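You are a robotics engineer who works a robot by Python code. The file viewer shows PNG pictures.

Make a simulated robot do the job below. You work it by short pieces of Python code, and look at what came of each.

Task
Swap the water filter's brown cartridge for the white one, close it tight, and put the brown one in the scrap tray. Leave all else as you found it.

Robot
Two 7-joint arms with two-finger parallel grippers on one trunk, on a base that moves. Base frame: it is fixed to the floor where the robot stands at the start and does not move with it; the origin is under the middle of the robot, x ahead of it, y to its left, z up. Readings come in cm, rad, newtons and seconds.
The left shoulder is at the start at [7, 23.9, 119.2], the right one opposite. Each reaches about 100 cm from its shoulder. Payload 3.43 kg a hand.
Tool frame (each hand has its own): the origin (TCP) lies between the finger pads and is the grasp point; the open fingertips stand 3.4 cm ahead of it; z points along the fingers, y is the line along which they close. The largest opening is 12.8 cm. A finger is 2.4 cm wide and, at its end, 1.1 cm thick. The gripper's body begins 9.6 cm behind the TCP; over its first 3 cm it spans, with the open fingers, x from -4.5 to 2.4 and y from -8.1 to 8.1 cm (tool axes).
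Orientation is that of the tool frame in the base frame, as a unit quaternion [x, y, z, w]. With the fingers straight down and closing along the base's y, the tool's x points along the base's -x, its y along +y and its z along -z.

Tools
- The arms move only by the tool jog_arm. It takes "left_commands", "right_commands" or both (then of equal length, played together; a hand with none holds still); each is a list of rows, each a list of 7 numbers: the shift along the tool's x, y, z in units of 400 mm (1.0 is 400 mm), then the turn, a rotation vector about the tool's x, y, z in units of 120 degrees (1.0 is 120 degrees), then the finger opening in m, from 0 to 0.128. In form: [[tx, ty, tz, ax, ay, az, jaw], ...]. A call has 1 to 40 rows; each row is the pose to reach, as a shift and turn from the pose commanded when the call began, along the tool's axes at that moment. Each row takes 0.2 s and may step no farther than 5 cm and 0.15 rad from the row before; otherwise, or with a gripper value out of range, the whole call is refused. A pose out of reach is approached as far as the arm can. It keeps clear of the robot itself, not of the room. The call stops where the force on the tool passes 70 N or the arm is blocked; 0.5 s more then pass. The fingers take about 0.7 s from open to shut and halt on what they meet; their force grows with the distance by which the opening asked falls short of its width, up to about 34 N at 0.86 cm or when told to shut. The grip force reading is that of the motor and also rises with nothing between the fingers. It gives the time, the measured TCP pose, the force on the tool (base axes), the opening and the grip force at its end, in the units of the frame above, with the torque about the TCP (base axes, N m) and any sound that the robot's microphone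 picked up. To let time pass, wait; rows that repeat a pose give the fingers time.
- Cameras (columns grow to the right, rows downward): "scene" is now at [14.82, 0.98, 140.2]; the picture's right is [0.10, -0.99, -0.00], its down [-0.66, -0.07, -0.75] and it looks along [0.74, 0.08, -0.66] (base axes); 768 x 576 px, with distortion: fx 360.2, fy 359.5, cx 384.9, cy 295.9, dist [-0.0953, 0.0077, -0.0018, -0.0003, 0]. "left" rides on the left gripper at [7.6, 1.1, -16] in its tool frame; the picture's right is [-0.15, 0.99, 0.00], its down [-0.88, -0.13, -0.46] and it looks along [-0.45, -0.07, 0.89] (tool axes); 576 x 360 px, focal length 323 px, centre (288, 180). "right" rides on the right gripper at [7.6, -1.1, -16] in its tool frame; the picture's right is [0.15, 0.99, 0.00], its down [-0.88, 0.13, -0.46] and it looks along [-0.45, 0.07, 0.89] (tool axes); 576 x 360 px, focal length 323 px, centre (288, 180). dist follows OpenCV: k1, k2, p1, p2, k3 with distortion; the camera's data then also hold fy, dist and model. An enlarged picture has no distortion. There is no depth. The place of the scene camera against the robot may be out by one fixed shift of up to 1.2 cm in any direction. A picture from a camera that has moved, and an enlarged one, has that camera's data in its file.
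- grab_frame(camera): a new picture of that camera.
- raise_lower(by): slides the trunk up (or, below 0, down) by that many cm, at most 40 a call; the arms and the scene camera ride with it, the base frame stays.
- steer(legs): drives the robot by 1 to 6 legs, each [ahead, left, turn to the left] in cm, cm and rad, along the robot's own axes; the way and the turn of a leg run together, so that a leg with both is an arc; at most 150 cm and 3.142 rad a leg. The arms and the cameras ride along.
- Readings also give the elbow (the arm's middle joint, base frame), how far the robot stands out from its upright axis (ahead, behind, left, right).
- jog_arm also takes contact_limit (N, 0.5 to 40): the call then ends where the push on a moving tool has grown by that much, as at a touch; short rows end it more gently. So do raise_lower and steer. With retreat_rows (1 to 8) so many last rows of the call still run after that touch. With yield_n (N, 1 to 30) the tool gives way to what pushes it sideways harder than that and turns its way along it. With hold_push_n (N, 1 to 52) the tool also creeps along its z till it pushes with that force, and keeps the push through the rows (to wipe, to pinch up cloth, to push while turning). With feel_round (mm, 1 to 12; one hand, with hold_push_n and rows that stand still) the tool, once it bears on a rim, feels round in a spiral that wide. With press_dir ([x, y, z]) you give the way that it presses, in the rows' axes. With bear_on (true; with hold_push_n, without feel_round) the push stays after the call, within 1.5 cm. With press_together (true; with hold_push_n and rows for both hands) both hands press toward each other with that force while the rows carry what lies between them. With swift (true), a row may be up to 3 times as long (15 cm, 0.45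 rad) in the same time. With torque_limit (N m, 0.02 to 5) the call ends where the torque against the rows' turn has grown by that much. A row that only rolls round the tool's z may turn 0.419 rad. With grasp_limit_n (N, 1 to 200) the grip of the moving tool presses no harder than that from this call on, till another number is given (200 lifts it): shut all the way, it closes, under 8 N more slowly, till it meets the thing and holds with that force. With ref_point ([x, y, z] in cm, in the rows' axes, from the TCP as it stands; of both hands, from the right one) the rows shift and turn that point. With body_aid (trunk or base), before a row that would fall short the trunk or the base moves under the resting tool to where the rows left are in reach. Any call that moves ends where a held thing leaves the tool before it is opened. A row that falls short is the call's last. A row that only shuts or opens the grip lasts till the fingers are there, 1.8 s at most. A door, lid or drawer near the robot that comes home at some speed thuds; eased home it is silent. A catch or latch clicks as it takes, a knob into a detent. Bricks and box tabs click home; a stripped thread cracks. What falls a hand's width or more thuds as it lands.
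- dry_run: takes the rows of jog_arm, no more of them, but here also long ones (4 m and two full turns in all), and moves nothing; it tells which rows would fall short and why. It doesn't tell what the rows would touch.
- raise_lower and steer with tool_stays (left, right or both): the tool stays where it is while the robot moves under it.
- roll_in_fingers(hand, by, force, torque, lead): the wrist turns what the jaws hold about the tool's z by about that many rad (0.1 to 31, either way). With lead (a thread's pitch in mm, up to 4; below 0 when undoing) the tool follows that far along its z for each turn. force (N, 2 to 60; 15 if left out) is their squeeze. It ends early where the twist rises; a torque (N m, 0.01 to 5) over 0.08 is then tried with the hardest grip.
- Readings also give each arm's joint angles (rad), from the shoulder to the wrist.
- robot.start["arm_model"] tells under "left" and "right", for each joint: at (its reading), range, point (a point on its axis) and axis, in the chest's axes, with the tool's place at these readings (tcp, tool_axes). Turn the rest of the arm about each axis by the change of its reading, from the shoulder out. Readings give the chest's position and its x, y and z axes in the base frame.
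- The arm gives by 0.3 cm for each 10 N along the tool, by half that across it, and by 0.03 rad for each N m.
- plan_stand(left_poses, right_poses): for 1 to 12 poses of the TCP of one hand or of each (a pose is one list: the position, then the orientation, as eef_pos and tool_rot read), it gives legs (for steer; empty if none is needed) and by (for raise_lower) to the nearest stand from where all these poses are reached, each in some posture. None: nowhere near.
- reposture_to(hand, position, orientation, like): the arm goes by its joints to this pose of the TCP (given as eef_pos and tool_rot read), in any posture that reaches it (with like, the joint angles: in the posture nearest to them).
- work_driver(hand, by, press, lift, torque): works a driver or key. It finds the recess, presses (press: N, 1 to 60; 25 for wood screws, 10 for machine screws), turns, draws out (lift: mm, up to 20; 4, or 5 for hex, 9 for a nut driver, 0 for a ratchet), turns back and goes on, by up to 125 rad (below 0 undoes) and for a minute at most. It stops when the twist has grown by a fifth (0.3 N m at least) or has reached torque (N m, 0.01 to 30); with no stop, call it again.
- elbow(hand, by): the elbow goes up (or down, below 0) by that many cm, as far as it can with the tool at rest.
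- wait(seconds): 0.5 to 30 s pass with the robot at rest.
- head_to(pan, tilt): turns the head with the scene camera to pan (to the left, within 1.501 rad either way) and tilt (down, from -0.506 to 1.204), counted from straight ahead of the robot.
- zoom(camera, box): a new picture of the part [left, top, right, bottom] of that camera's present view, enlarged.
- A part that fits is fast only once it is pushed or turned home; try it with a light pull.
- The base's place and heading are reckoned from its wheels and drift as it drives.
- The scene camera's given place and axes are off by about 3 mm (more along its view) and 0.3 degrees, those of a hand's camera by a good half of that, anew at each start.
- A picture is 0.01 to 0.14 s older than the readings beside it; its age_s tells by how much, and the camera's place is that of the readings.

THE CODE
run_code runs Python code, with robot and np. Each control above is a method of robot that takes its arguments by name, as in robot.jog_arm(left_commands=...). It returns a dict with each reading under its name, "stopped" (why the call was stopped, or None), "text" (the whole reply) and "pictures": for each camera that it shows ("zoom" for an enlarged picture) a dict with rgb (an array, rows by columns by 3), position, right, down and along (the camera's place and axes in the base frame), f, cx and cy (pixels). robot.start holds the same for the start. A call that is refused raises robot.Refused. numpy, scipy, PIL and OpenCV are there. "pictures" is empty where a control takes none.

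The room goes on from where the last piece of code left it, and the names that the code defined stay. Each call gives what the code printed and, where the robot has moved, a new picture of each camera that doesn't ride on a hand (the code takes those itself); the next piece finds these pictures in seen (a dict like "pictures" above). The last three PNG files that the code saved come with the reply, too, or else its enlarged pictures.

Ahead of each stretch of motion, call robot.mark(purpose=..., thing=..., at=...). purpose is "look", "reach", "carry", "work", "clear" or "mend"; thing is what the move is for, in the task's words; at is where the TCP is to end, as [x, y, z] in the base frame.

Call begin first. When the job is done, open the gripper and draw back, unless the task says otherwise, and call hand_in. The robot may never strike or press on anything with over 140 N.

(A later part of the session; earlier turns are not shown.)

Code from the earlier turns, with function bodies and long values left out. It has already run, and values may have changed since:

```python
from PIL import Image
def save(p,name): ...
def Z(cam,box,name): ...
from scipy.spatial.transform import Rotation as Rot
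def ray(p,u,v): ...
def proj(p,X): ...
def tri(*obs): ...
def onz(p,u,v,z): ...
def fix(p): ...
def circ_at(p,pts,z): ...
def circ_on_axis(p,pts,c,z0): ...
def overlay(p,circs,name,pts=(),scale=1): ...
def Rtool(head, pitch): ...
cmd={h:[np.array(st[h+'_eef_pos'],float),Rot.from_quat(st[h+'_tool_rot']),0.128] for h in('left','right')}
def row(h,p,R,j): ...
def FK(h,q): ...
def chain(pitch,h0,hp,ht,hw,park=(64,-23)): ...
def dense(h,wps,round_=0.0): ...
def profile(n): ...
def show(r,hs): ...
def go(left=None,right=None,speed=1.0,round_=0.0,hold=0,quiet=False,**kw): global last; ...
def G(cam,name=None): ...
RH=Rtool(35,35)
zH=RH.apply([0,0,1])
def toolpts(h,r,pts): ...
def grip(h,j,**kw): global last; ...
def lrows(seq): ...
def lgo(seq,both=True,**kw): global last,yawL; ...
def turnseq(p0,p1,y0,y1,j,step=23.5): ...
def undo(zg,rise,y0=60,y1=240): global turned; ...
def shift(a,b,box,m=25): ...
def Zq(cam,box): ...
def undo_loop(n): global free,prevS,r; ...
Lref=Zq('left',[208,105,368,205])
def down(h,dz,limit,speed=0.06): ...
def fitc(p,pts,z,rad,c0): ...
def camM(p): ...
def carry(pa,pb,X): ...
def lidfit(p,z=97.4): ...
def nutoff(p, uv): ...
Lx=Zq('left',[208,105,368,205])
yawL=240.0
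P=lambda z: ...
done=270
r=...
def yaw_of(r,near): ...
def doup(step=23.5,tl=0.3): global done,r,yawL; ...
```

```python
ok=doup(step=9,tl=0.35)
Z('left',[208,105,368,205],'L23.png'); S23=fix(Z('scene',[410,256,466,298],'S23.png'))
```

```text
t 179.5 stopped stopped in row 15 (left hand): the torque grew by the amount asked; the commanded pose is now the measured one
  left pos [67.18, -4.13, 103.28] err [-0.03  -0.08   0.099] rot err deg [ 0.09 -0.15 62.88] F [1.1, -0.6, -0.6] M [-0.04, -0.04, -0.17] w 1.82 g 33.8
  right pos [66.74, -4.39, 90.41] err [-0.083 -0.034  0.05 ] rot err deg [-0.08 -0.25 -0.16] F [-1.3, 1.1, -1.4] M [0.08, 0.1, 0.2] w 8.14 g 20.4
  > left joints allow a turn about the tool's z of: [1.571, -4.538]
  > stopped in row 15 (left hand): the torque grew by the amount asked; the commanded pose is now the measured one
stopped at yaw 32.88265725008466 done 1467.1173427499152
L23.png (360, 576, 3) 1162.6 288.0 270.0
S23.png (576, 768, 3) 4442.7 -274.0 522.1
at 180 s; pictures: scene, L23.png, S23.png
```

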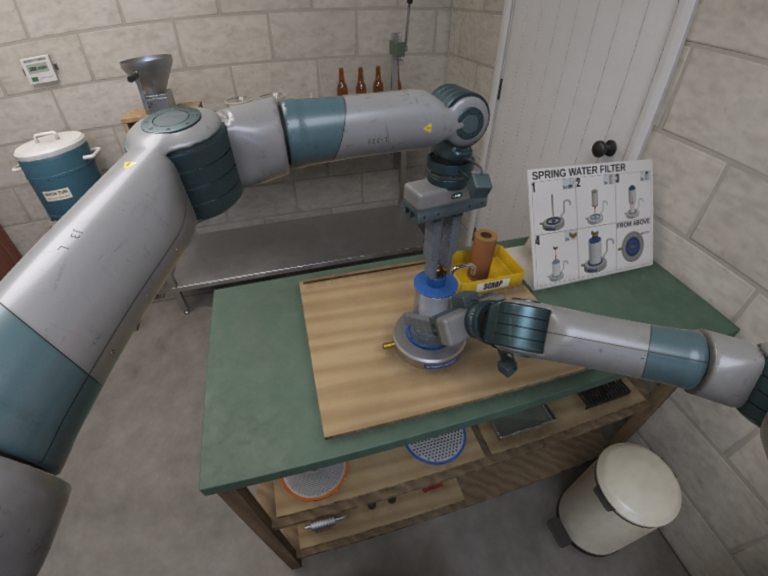

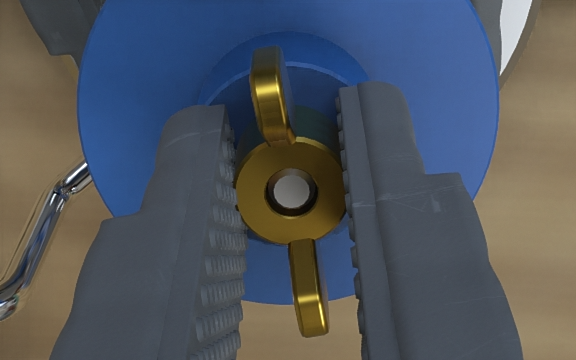

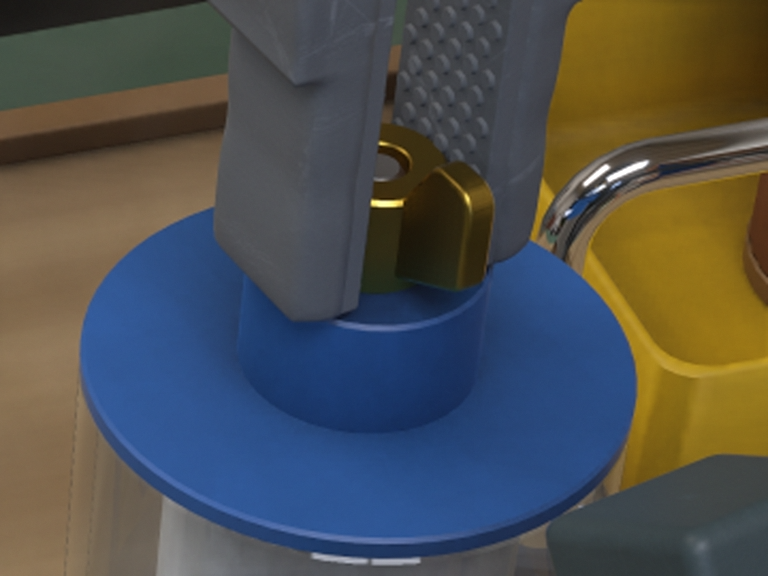

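```python
cmd['left']=[np.array(r['left_eef_pos'],float),Rtool(yawL,90),0]
p=cmd['left'][0].copy(); y0=yawL
r=lgo([(p,y0-2*k,0) for k in range(1,13)],torque_limit=0.8)
if r['stopped']:
    yawL=yaw_of(r,y0); cmd['left']=[np.array(r['left_eef_pos'],float),Rtool(yawL,90),0]
print(y0,yawL)
Z('left',[208,105,368,205],'L24.png'); S24=fix(Z('scene',[410,256,466,298],'S24.png'))
```

```text
t 182.9 stopped None
  left pos [67.18, -4.12, 103.28] err [0.   0.01 0.  ] rot err deg [ 0.13 -0.22  0.76] F [0.3, 0.2, -0.7] M [-0.01, -0.02, 0.22] w 1.88 g 33.6
  right pos [66.74, -4.39, 90.4] err [-0.083 -0.034  0.04 ] rot err deg [-0.11 -0.31 -0.35] F [-1.5, 0.3, -1.9] M [0.01, 0.0, -0.15] w 8.14 g 20.0
  > left joints allow a turn about the tool's z of: [1.047, -5.236]
32.88265725008466 8.882657250084662
L24.png (360, 576, 3) 1162.6 288.0 270.0
S24.png (576, 768, 3) 4442.7 -274.0 522.1
at 183 s; pictures: scene, L24.png, S24.png
```

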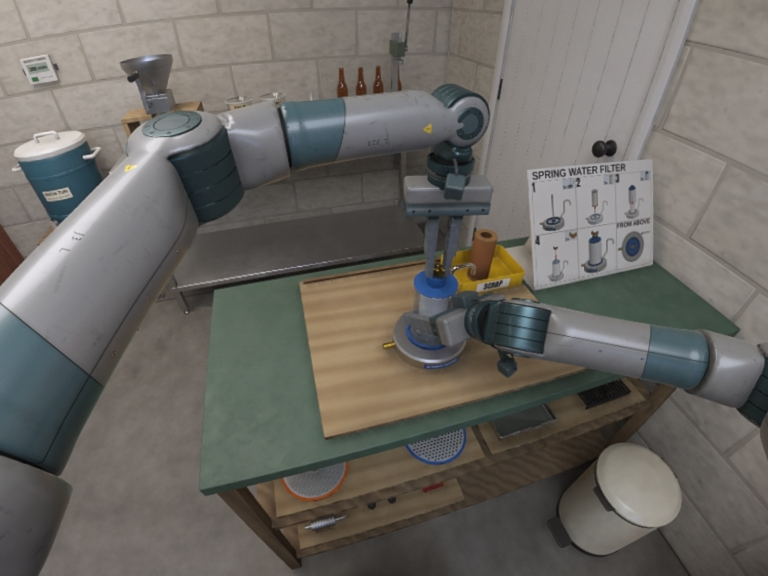

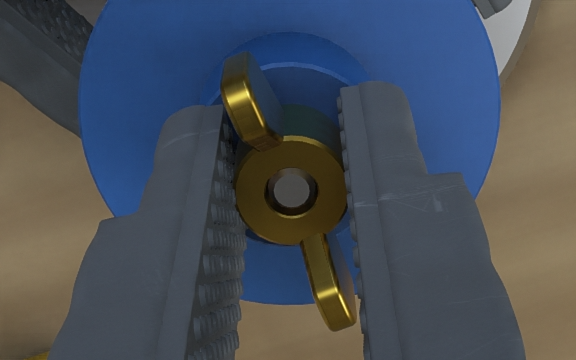

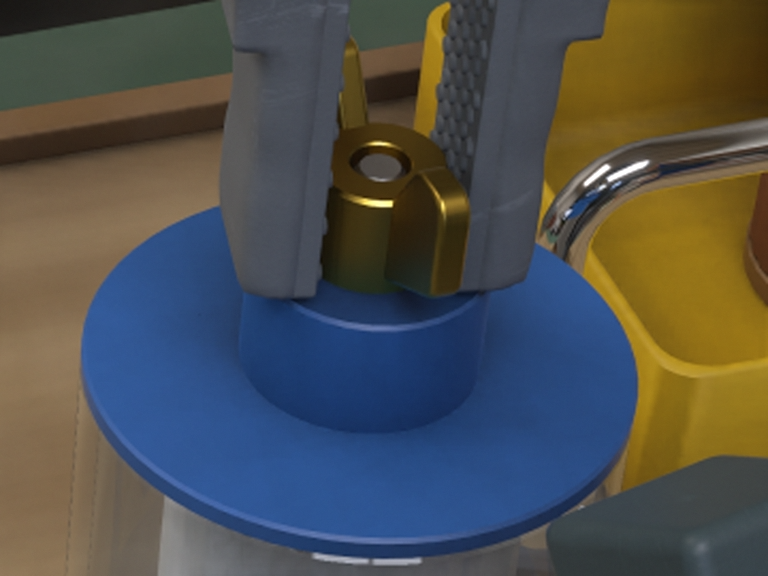

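```python
p=cmd['left'][0].copy(); y0=yawL
r=lgo([(p,y0-2.5*k,0) for k in range(1,15)],torque_limit=0.55)
if r['stopped']:
    yawL=yaw_of(r,y0); cmd['left']=[np.array(r['left_eef_pos'],float),Rtool(yawL,90),0]
print(y0,yawL)
Z('left',[208,105,368,205],'L25.png'); S25=fix(Z('scene',[410,256,466,298],'S25.png'))
```

```text
t 186.2 stopped None
  left pos [67.21, -4.11, 103.27] err [ 0.03  0.02 -0.01] rot err deg [ 0.11 -0.03  1.52] F [-0.7, 0.7, 0.2] M [-0.06, 0.01, 0.51] w 1.89 g 34.0
  right pos [66.74, -4.39, 90.4] err [-0.083 -0.034  0.04 ] rot err deg [-0.11 -0.31 -0.35] F [-2.2, 1.5, -2.0] M [-0.18, -0.21, -0.72] w 8.14 g 19.6
  > left joints allow a turn about the tool's z of: [0.524, -5.585]
8.882657250084662 -26.117342749915338
L25.png (360, 576, 3) 1162.6 288.0 270.0
S25.png (576, 768, 3) 4442.7 -274.0 522.1
at 186 s; pictures: scene, L25.png, S25.png
```

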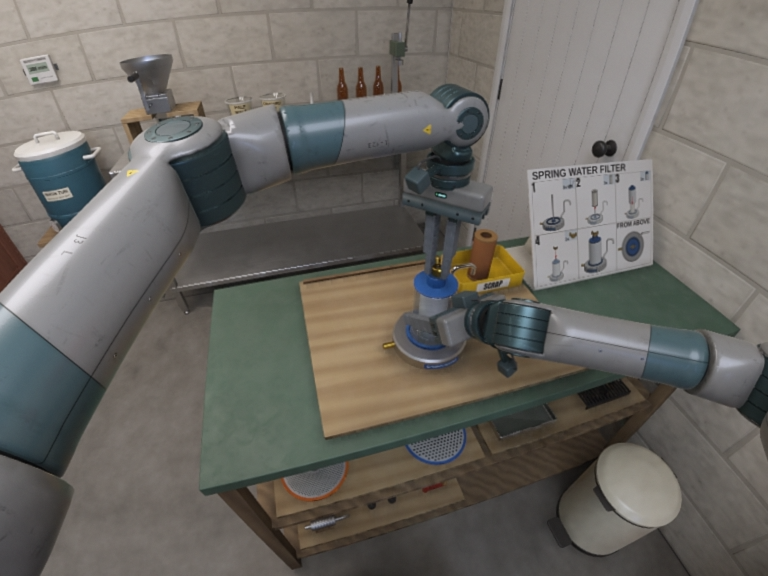

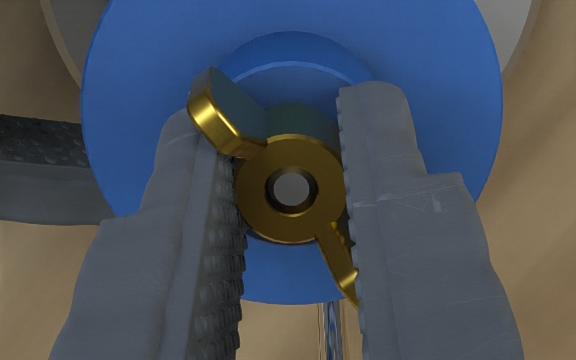

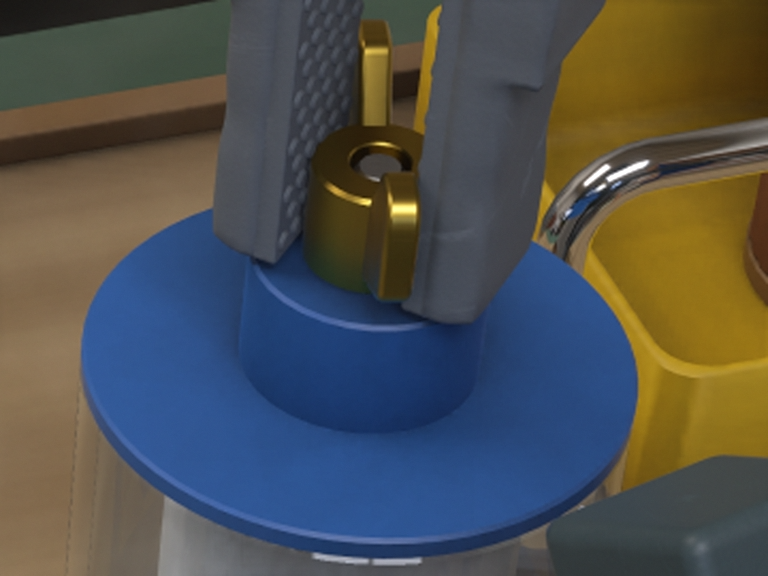

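```python
print(r['text'])
endR=cmd['right'][0]-15*zH+[0,-3,3]
robot.mark(purpose="clear",thing="water filter",at=[float(x) for x in endR])
r=robot.jog_arm(left_commands=[[0,0,0,0,0,0,0.06]],right_commands=[[0,0,0,0,0,0,0.115]])
cmd['left'][2]=0.06; cmd['right'][2]=0.115; show(r,['left','right'])
p=cmd['left'][0].copy()
r=go(left=[(p+[0,0,6],Rtool(yawL,90),0.065),([61,20,115],Rtool(0,90),0.128)],right=[(cmd['right'][0]-10*zH,RH,0.125),(endR,RH,0.128)],speed=0.75,round_=1.0)
Z('scene',[370,215,530,385],'F1.png'); F2=fix(Z('scene',[410,256,466,298],'F2.png')); G('right','F3.png')
```

```text
clock: 186.2
left_eef_pos: [67.21, -4.11, 103.27]
left_tool_rot: [0.213, 0.977, 0.001, 0.0]
left_force: [-0.7, 0.7, 0.2]
left_moment: [-0.06, 0.01, 0.51]
left_grip_width: 1.89
left_grasp_force: 34.0
left_joint angles: [1.709, 0.103, -1.58, 1.239, -1.449, 1.618, -2.433]
left_elbow: [49.12, 25.08, 125.25]
right_eef_pos: [66.74, -4.39, 90.4]
right_tool_rot: [-0.265, 0.846, 0.136, 0.443]
right_force: [-2.2, 1.5, -2.0]
right_moment: [-0.18, -0.21, -0.72]
right_grip_width: 8.14
right_grasp_force: 19.6
right_joint angles: [1.194, 0.658, -1.515, 2.023, -2.716, 0.913, -2.093]
right_elbow: [40.29, -47.35, 106.04]
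left joints allow a turn about the tool's z of: [0.524, -5.585]
trunk travel left (down, up): [-67.3, 26.7]
robot x, y, heading: [0.01, 0.05, 0.001]
stands out: [72.7, 29.9, 32.0, 54.6]
chest position: [0.57, -0.08, 119.25]
chest axes: [[1.0, 0.0, -0.0046], [0.0, 1.0, 0.0008], [0.0046, -0.0008, 1.0]]
head pan, tilt: [0.103, 0.723]
t 187.3 stopped None
  left pos [67.15, -4.15, 103.27] err [-0.03 -0.02 -0.01] rot err deg [ 0.11 -0.03  0.46] F [0.2, 0.5, -0.8] M [0.01, -0.01, -0.01] w 6.0 g 0.0
  right pos [66.75, -4.39, 90.39] err [-0.073 -0.034  0.03 ] rot err deg [ 0.04 -0.27 -0.4 ] F [-0.4, -0.4, 0.8] M [0.0, -0.01, 0.02] w 11.55 g 0.1
  > left joints allow a turn about the tool's z of: [0.524, -5.585]
  > right joints allow a turn about the tool's z of: [4.363, -1.222]
t 190.1 stopped None
  left pos [60.65, 20.08, 114.95] err [-0.35  0.08 -0.05] rot err deg [ 0.34 -0.23  0.46] F [0.1, 0.4, 0.7] M [0.01, 0.02, 0.01] w 12.76 g 0.1
  right pos [56.77, -14.33, 101.98] err [0.012 0.074 0.016] rot err deg [-0.32 -0.16 -0.28] F [-0.5, 0.0, -0.3] M [-0.04, 0.02, -0.02] w 12.52 g 0.1
  > left joints allow a turn about the tool's z of: [0.873, -5.411]
  > right joints allow a turn about the tool's z of: [6.283, -1.571]
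F1.png (576, 768, 3) 1191.4 163.0 273.1
F2.png (576, 768, 3) 4442.7 -274.0 522.1
at 190 s; pictures: scene, F1.png, F2.png, F3.png
```

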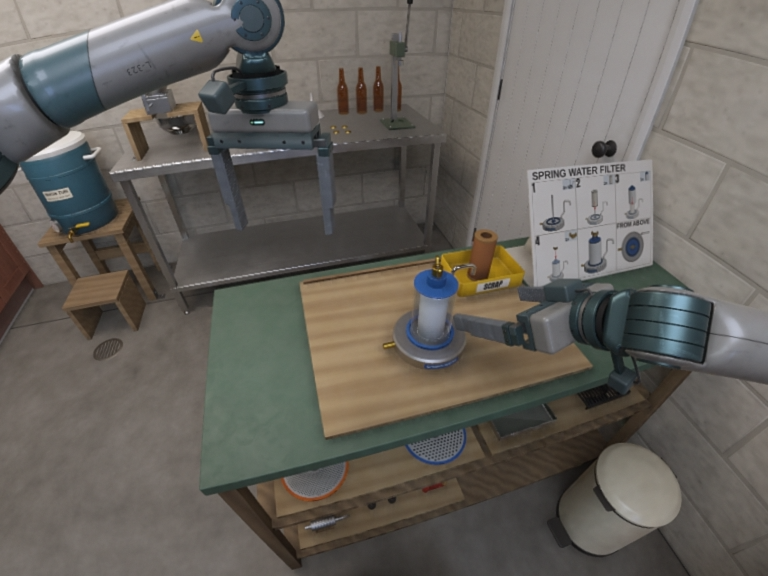

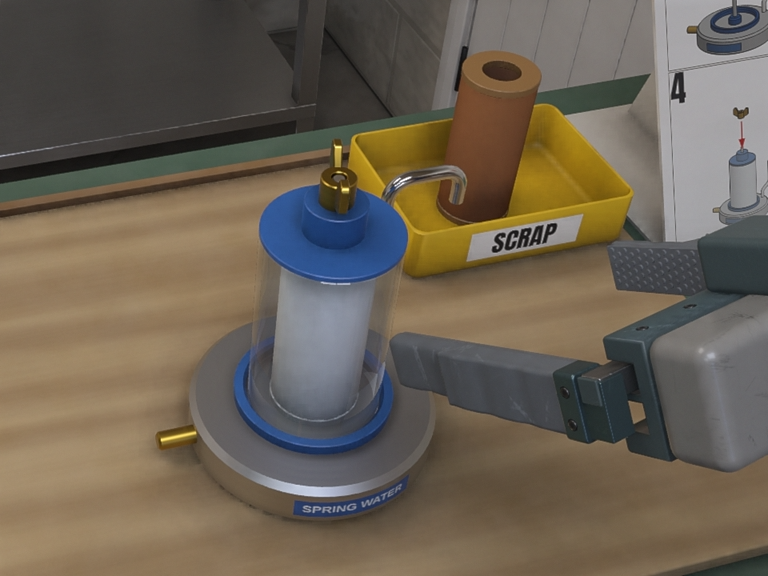

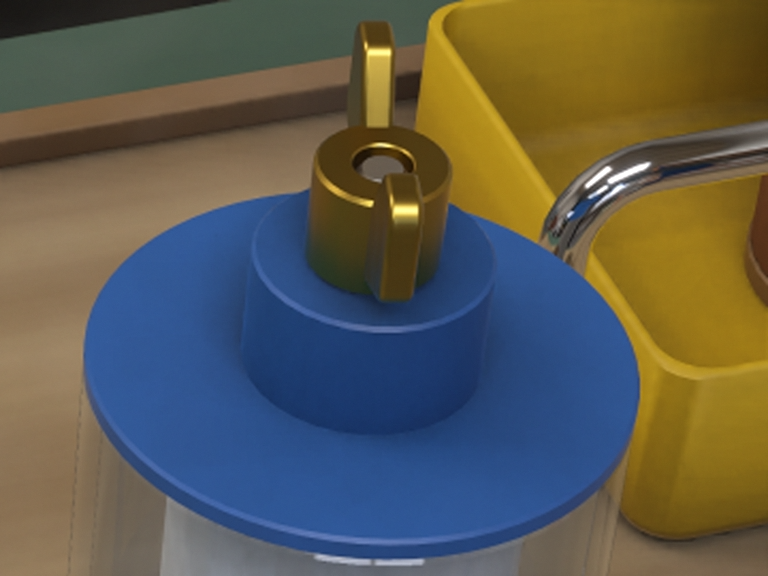

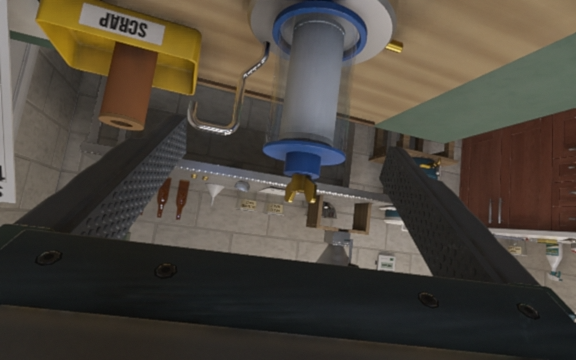

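Request:
hand_in()

```text
Handed in.
```

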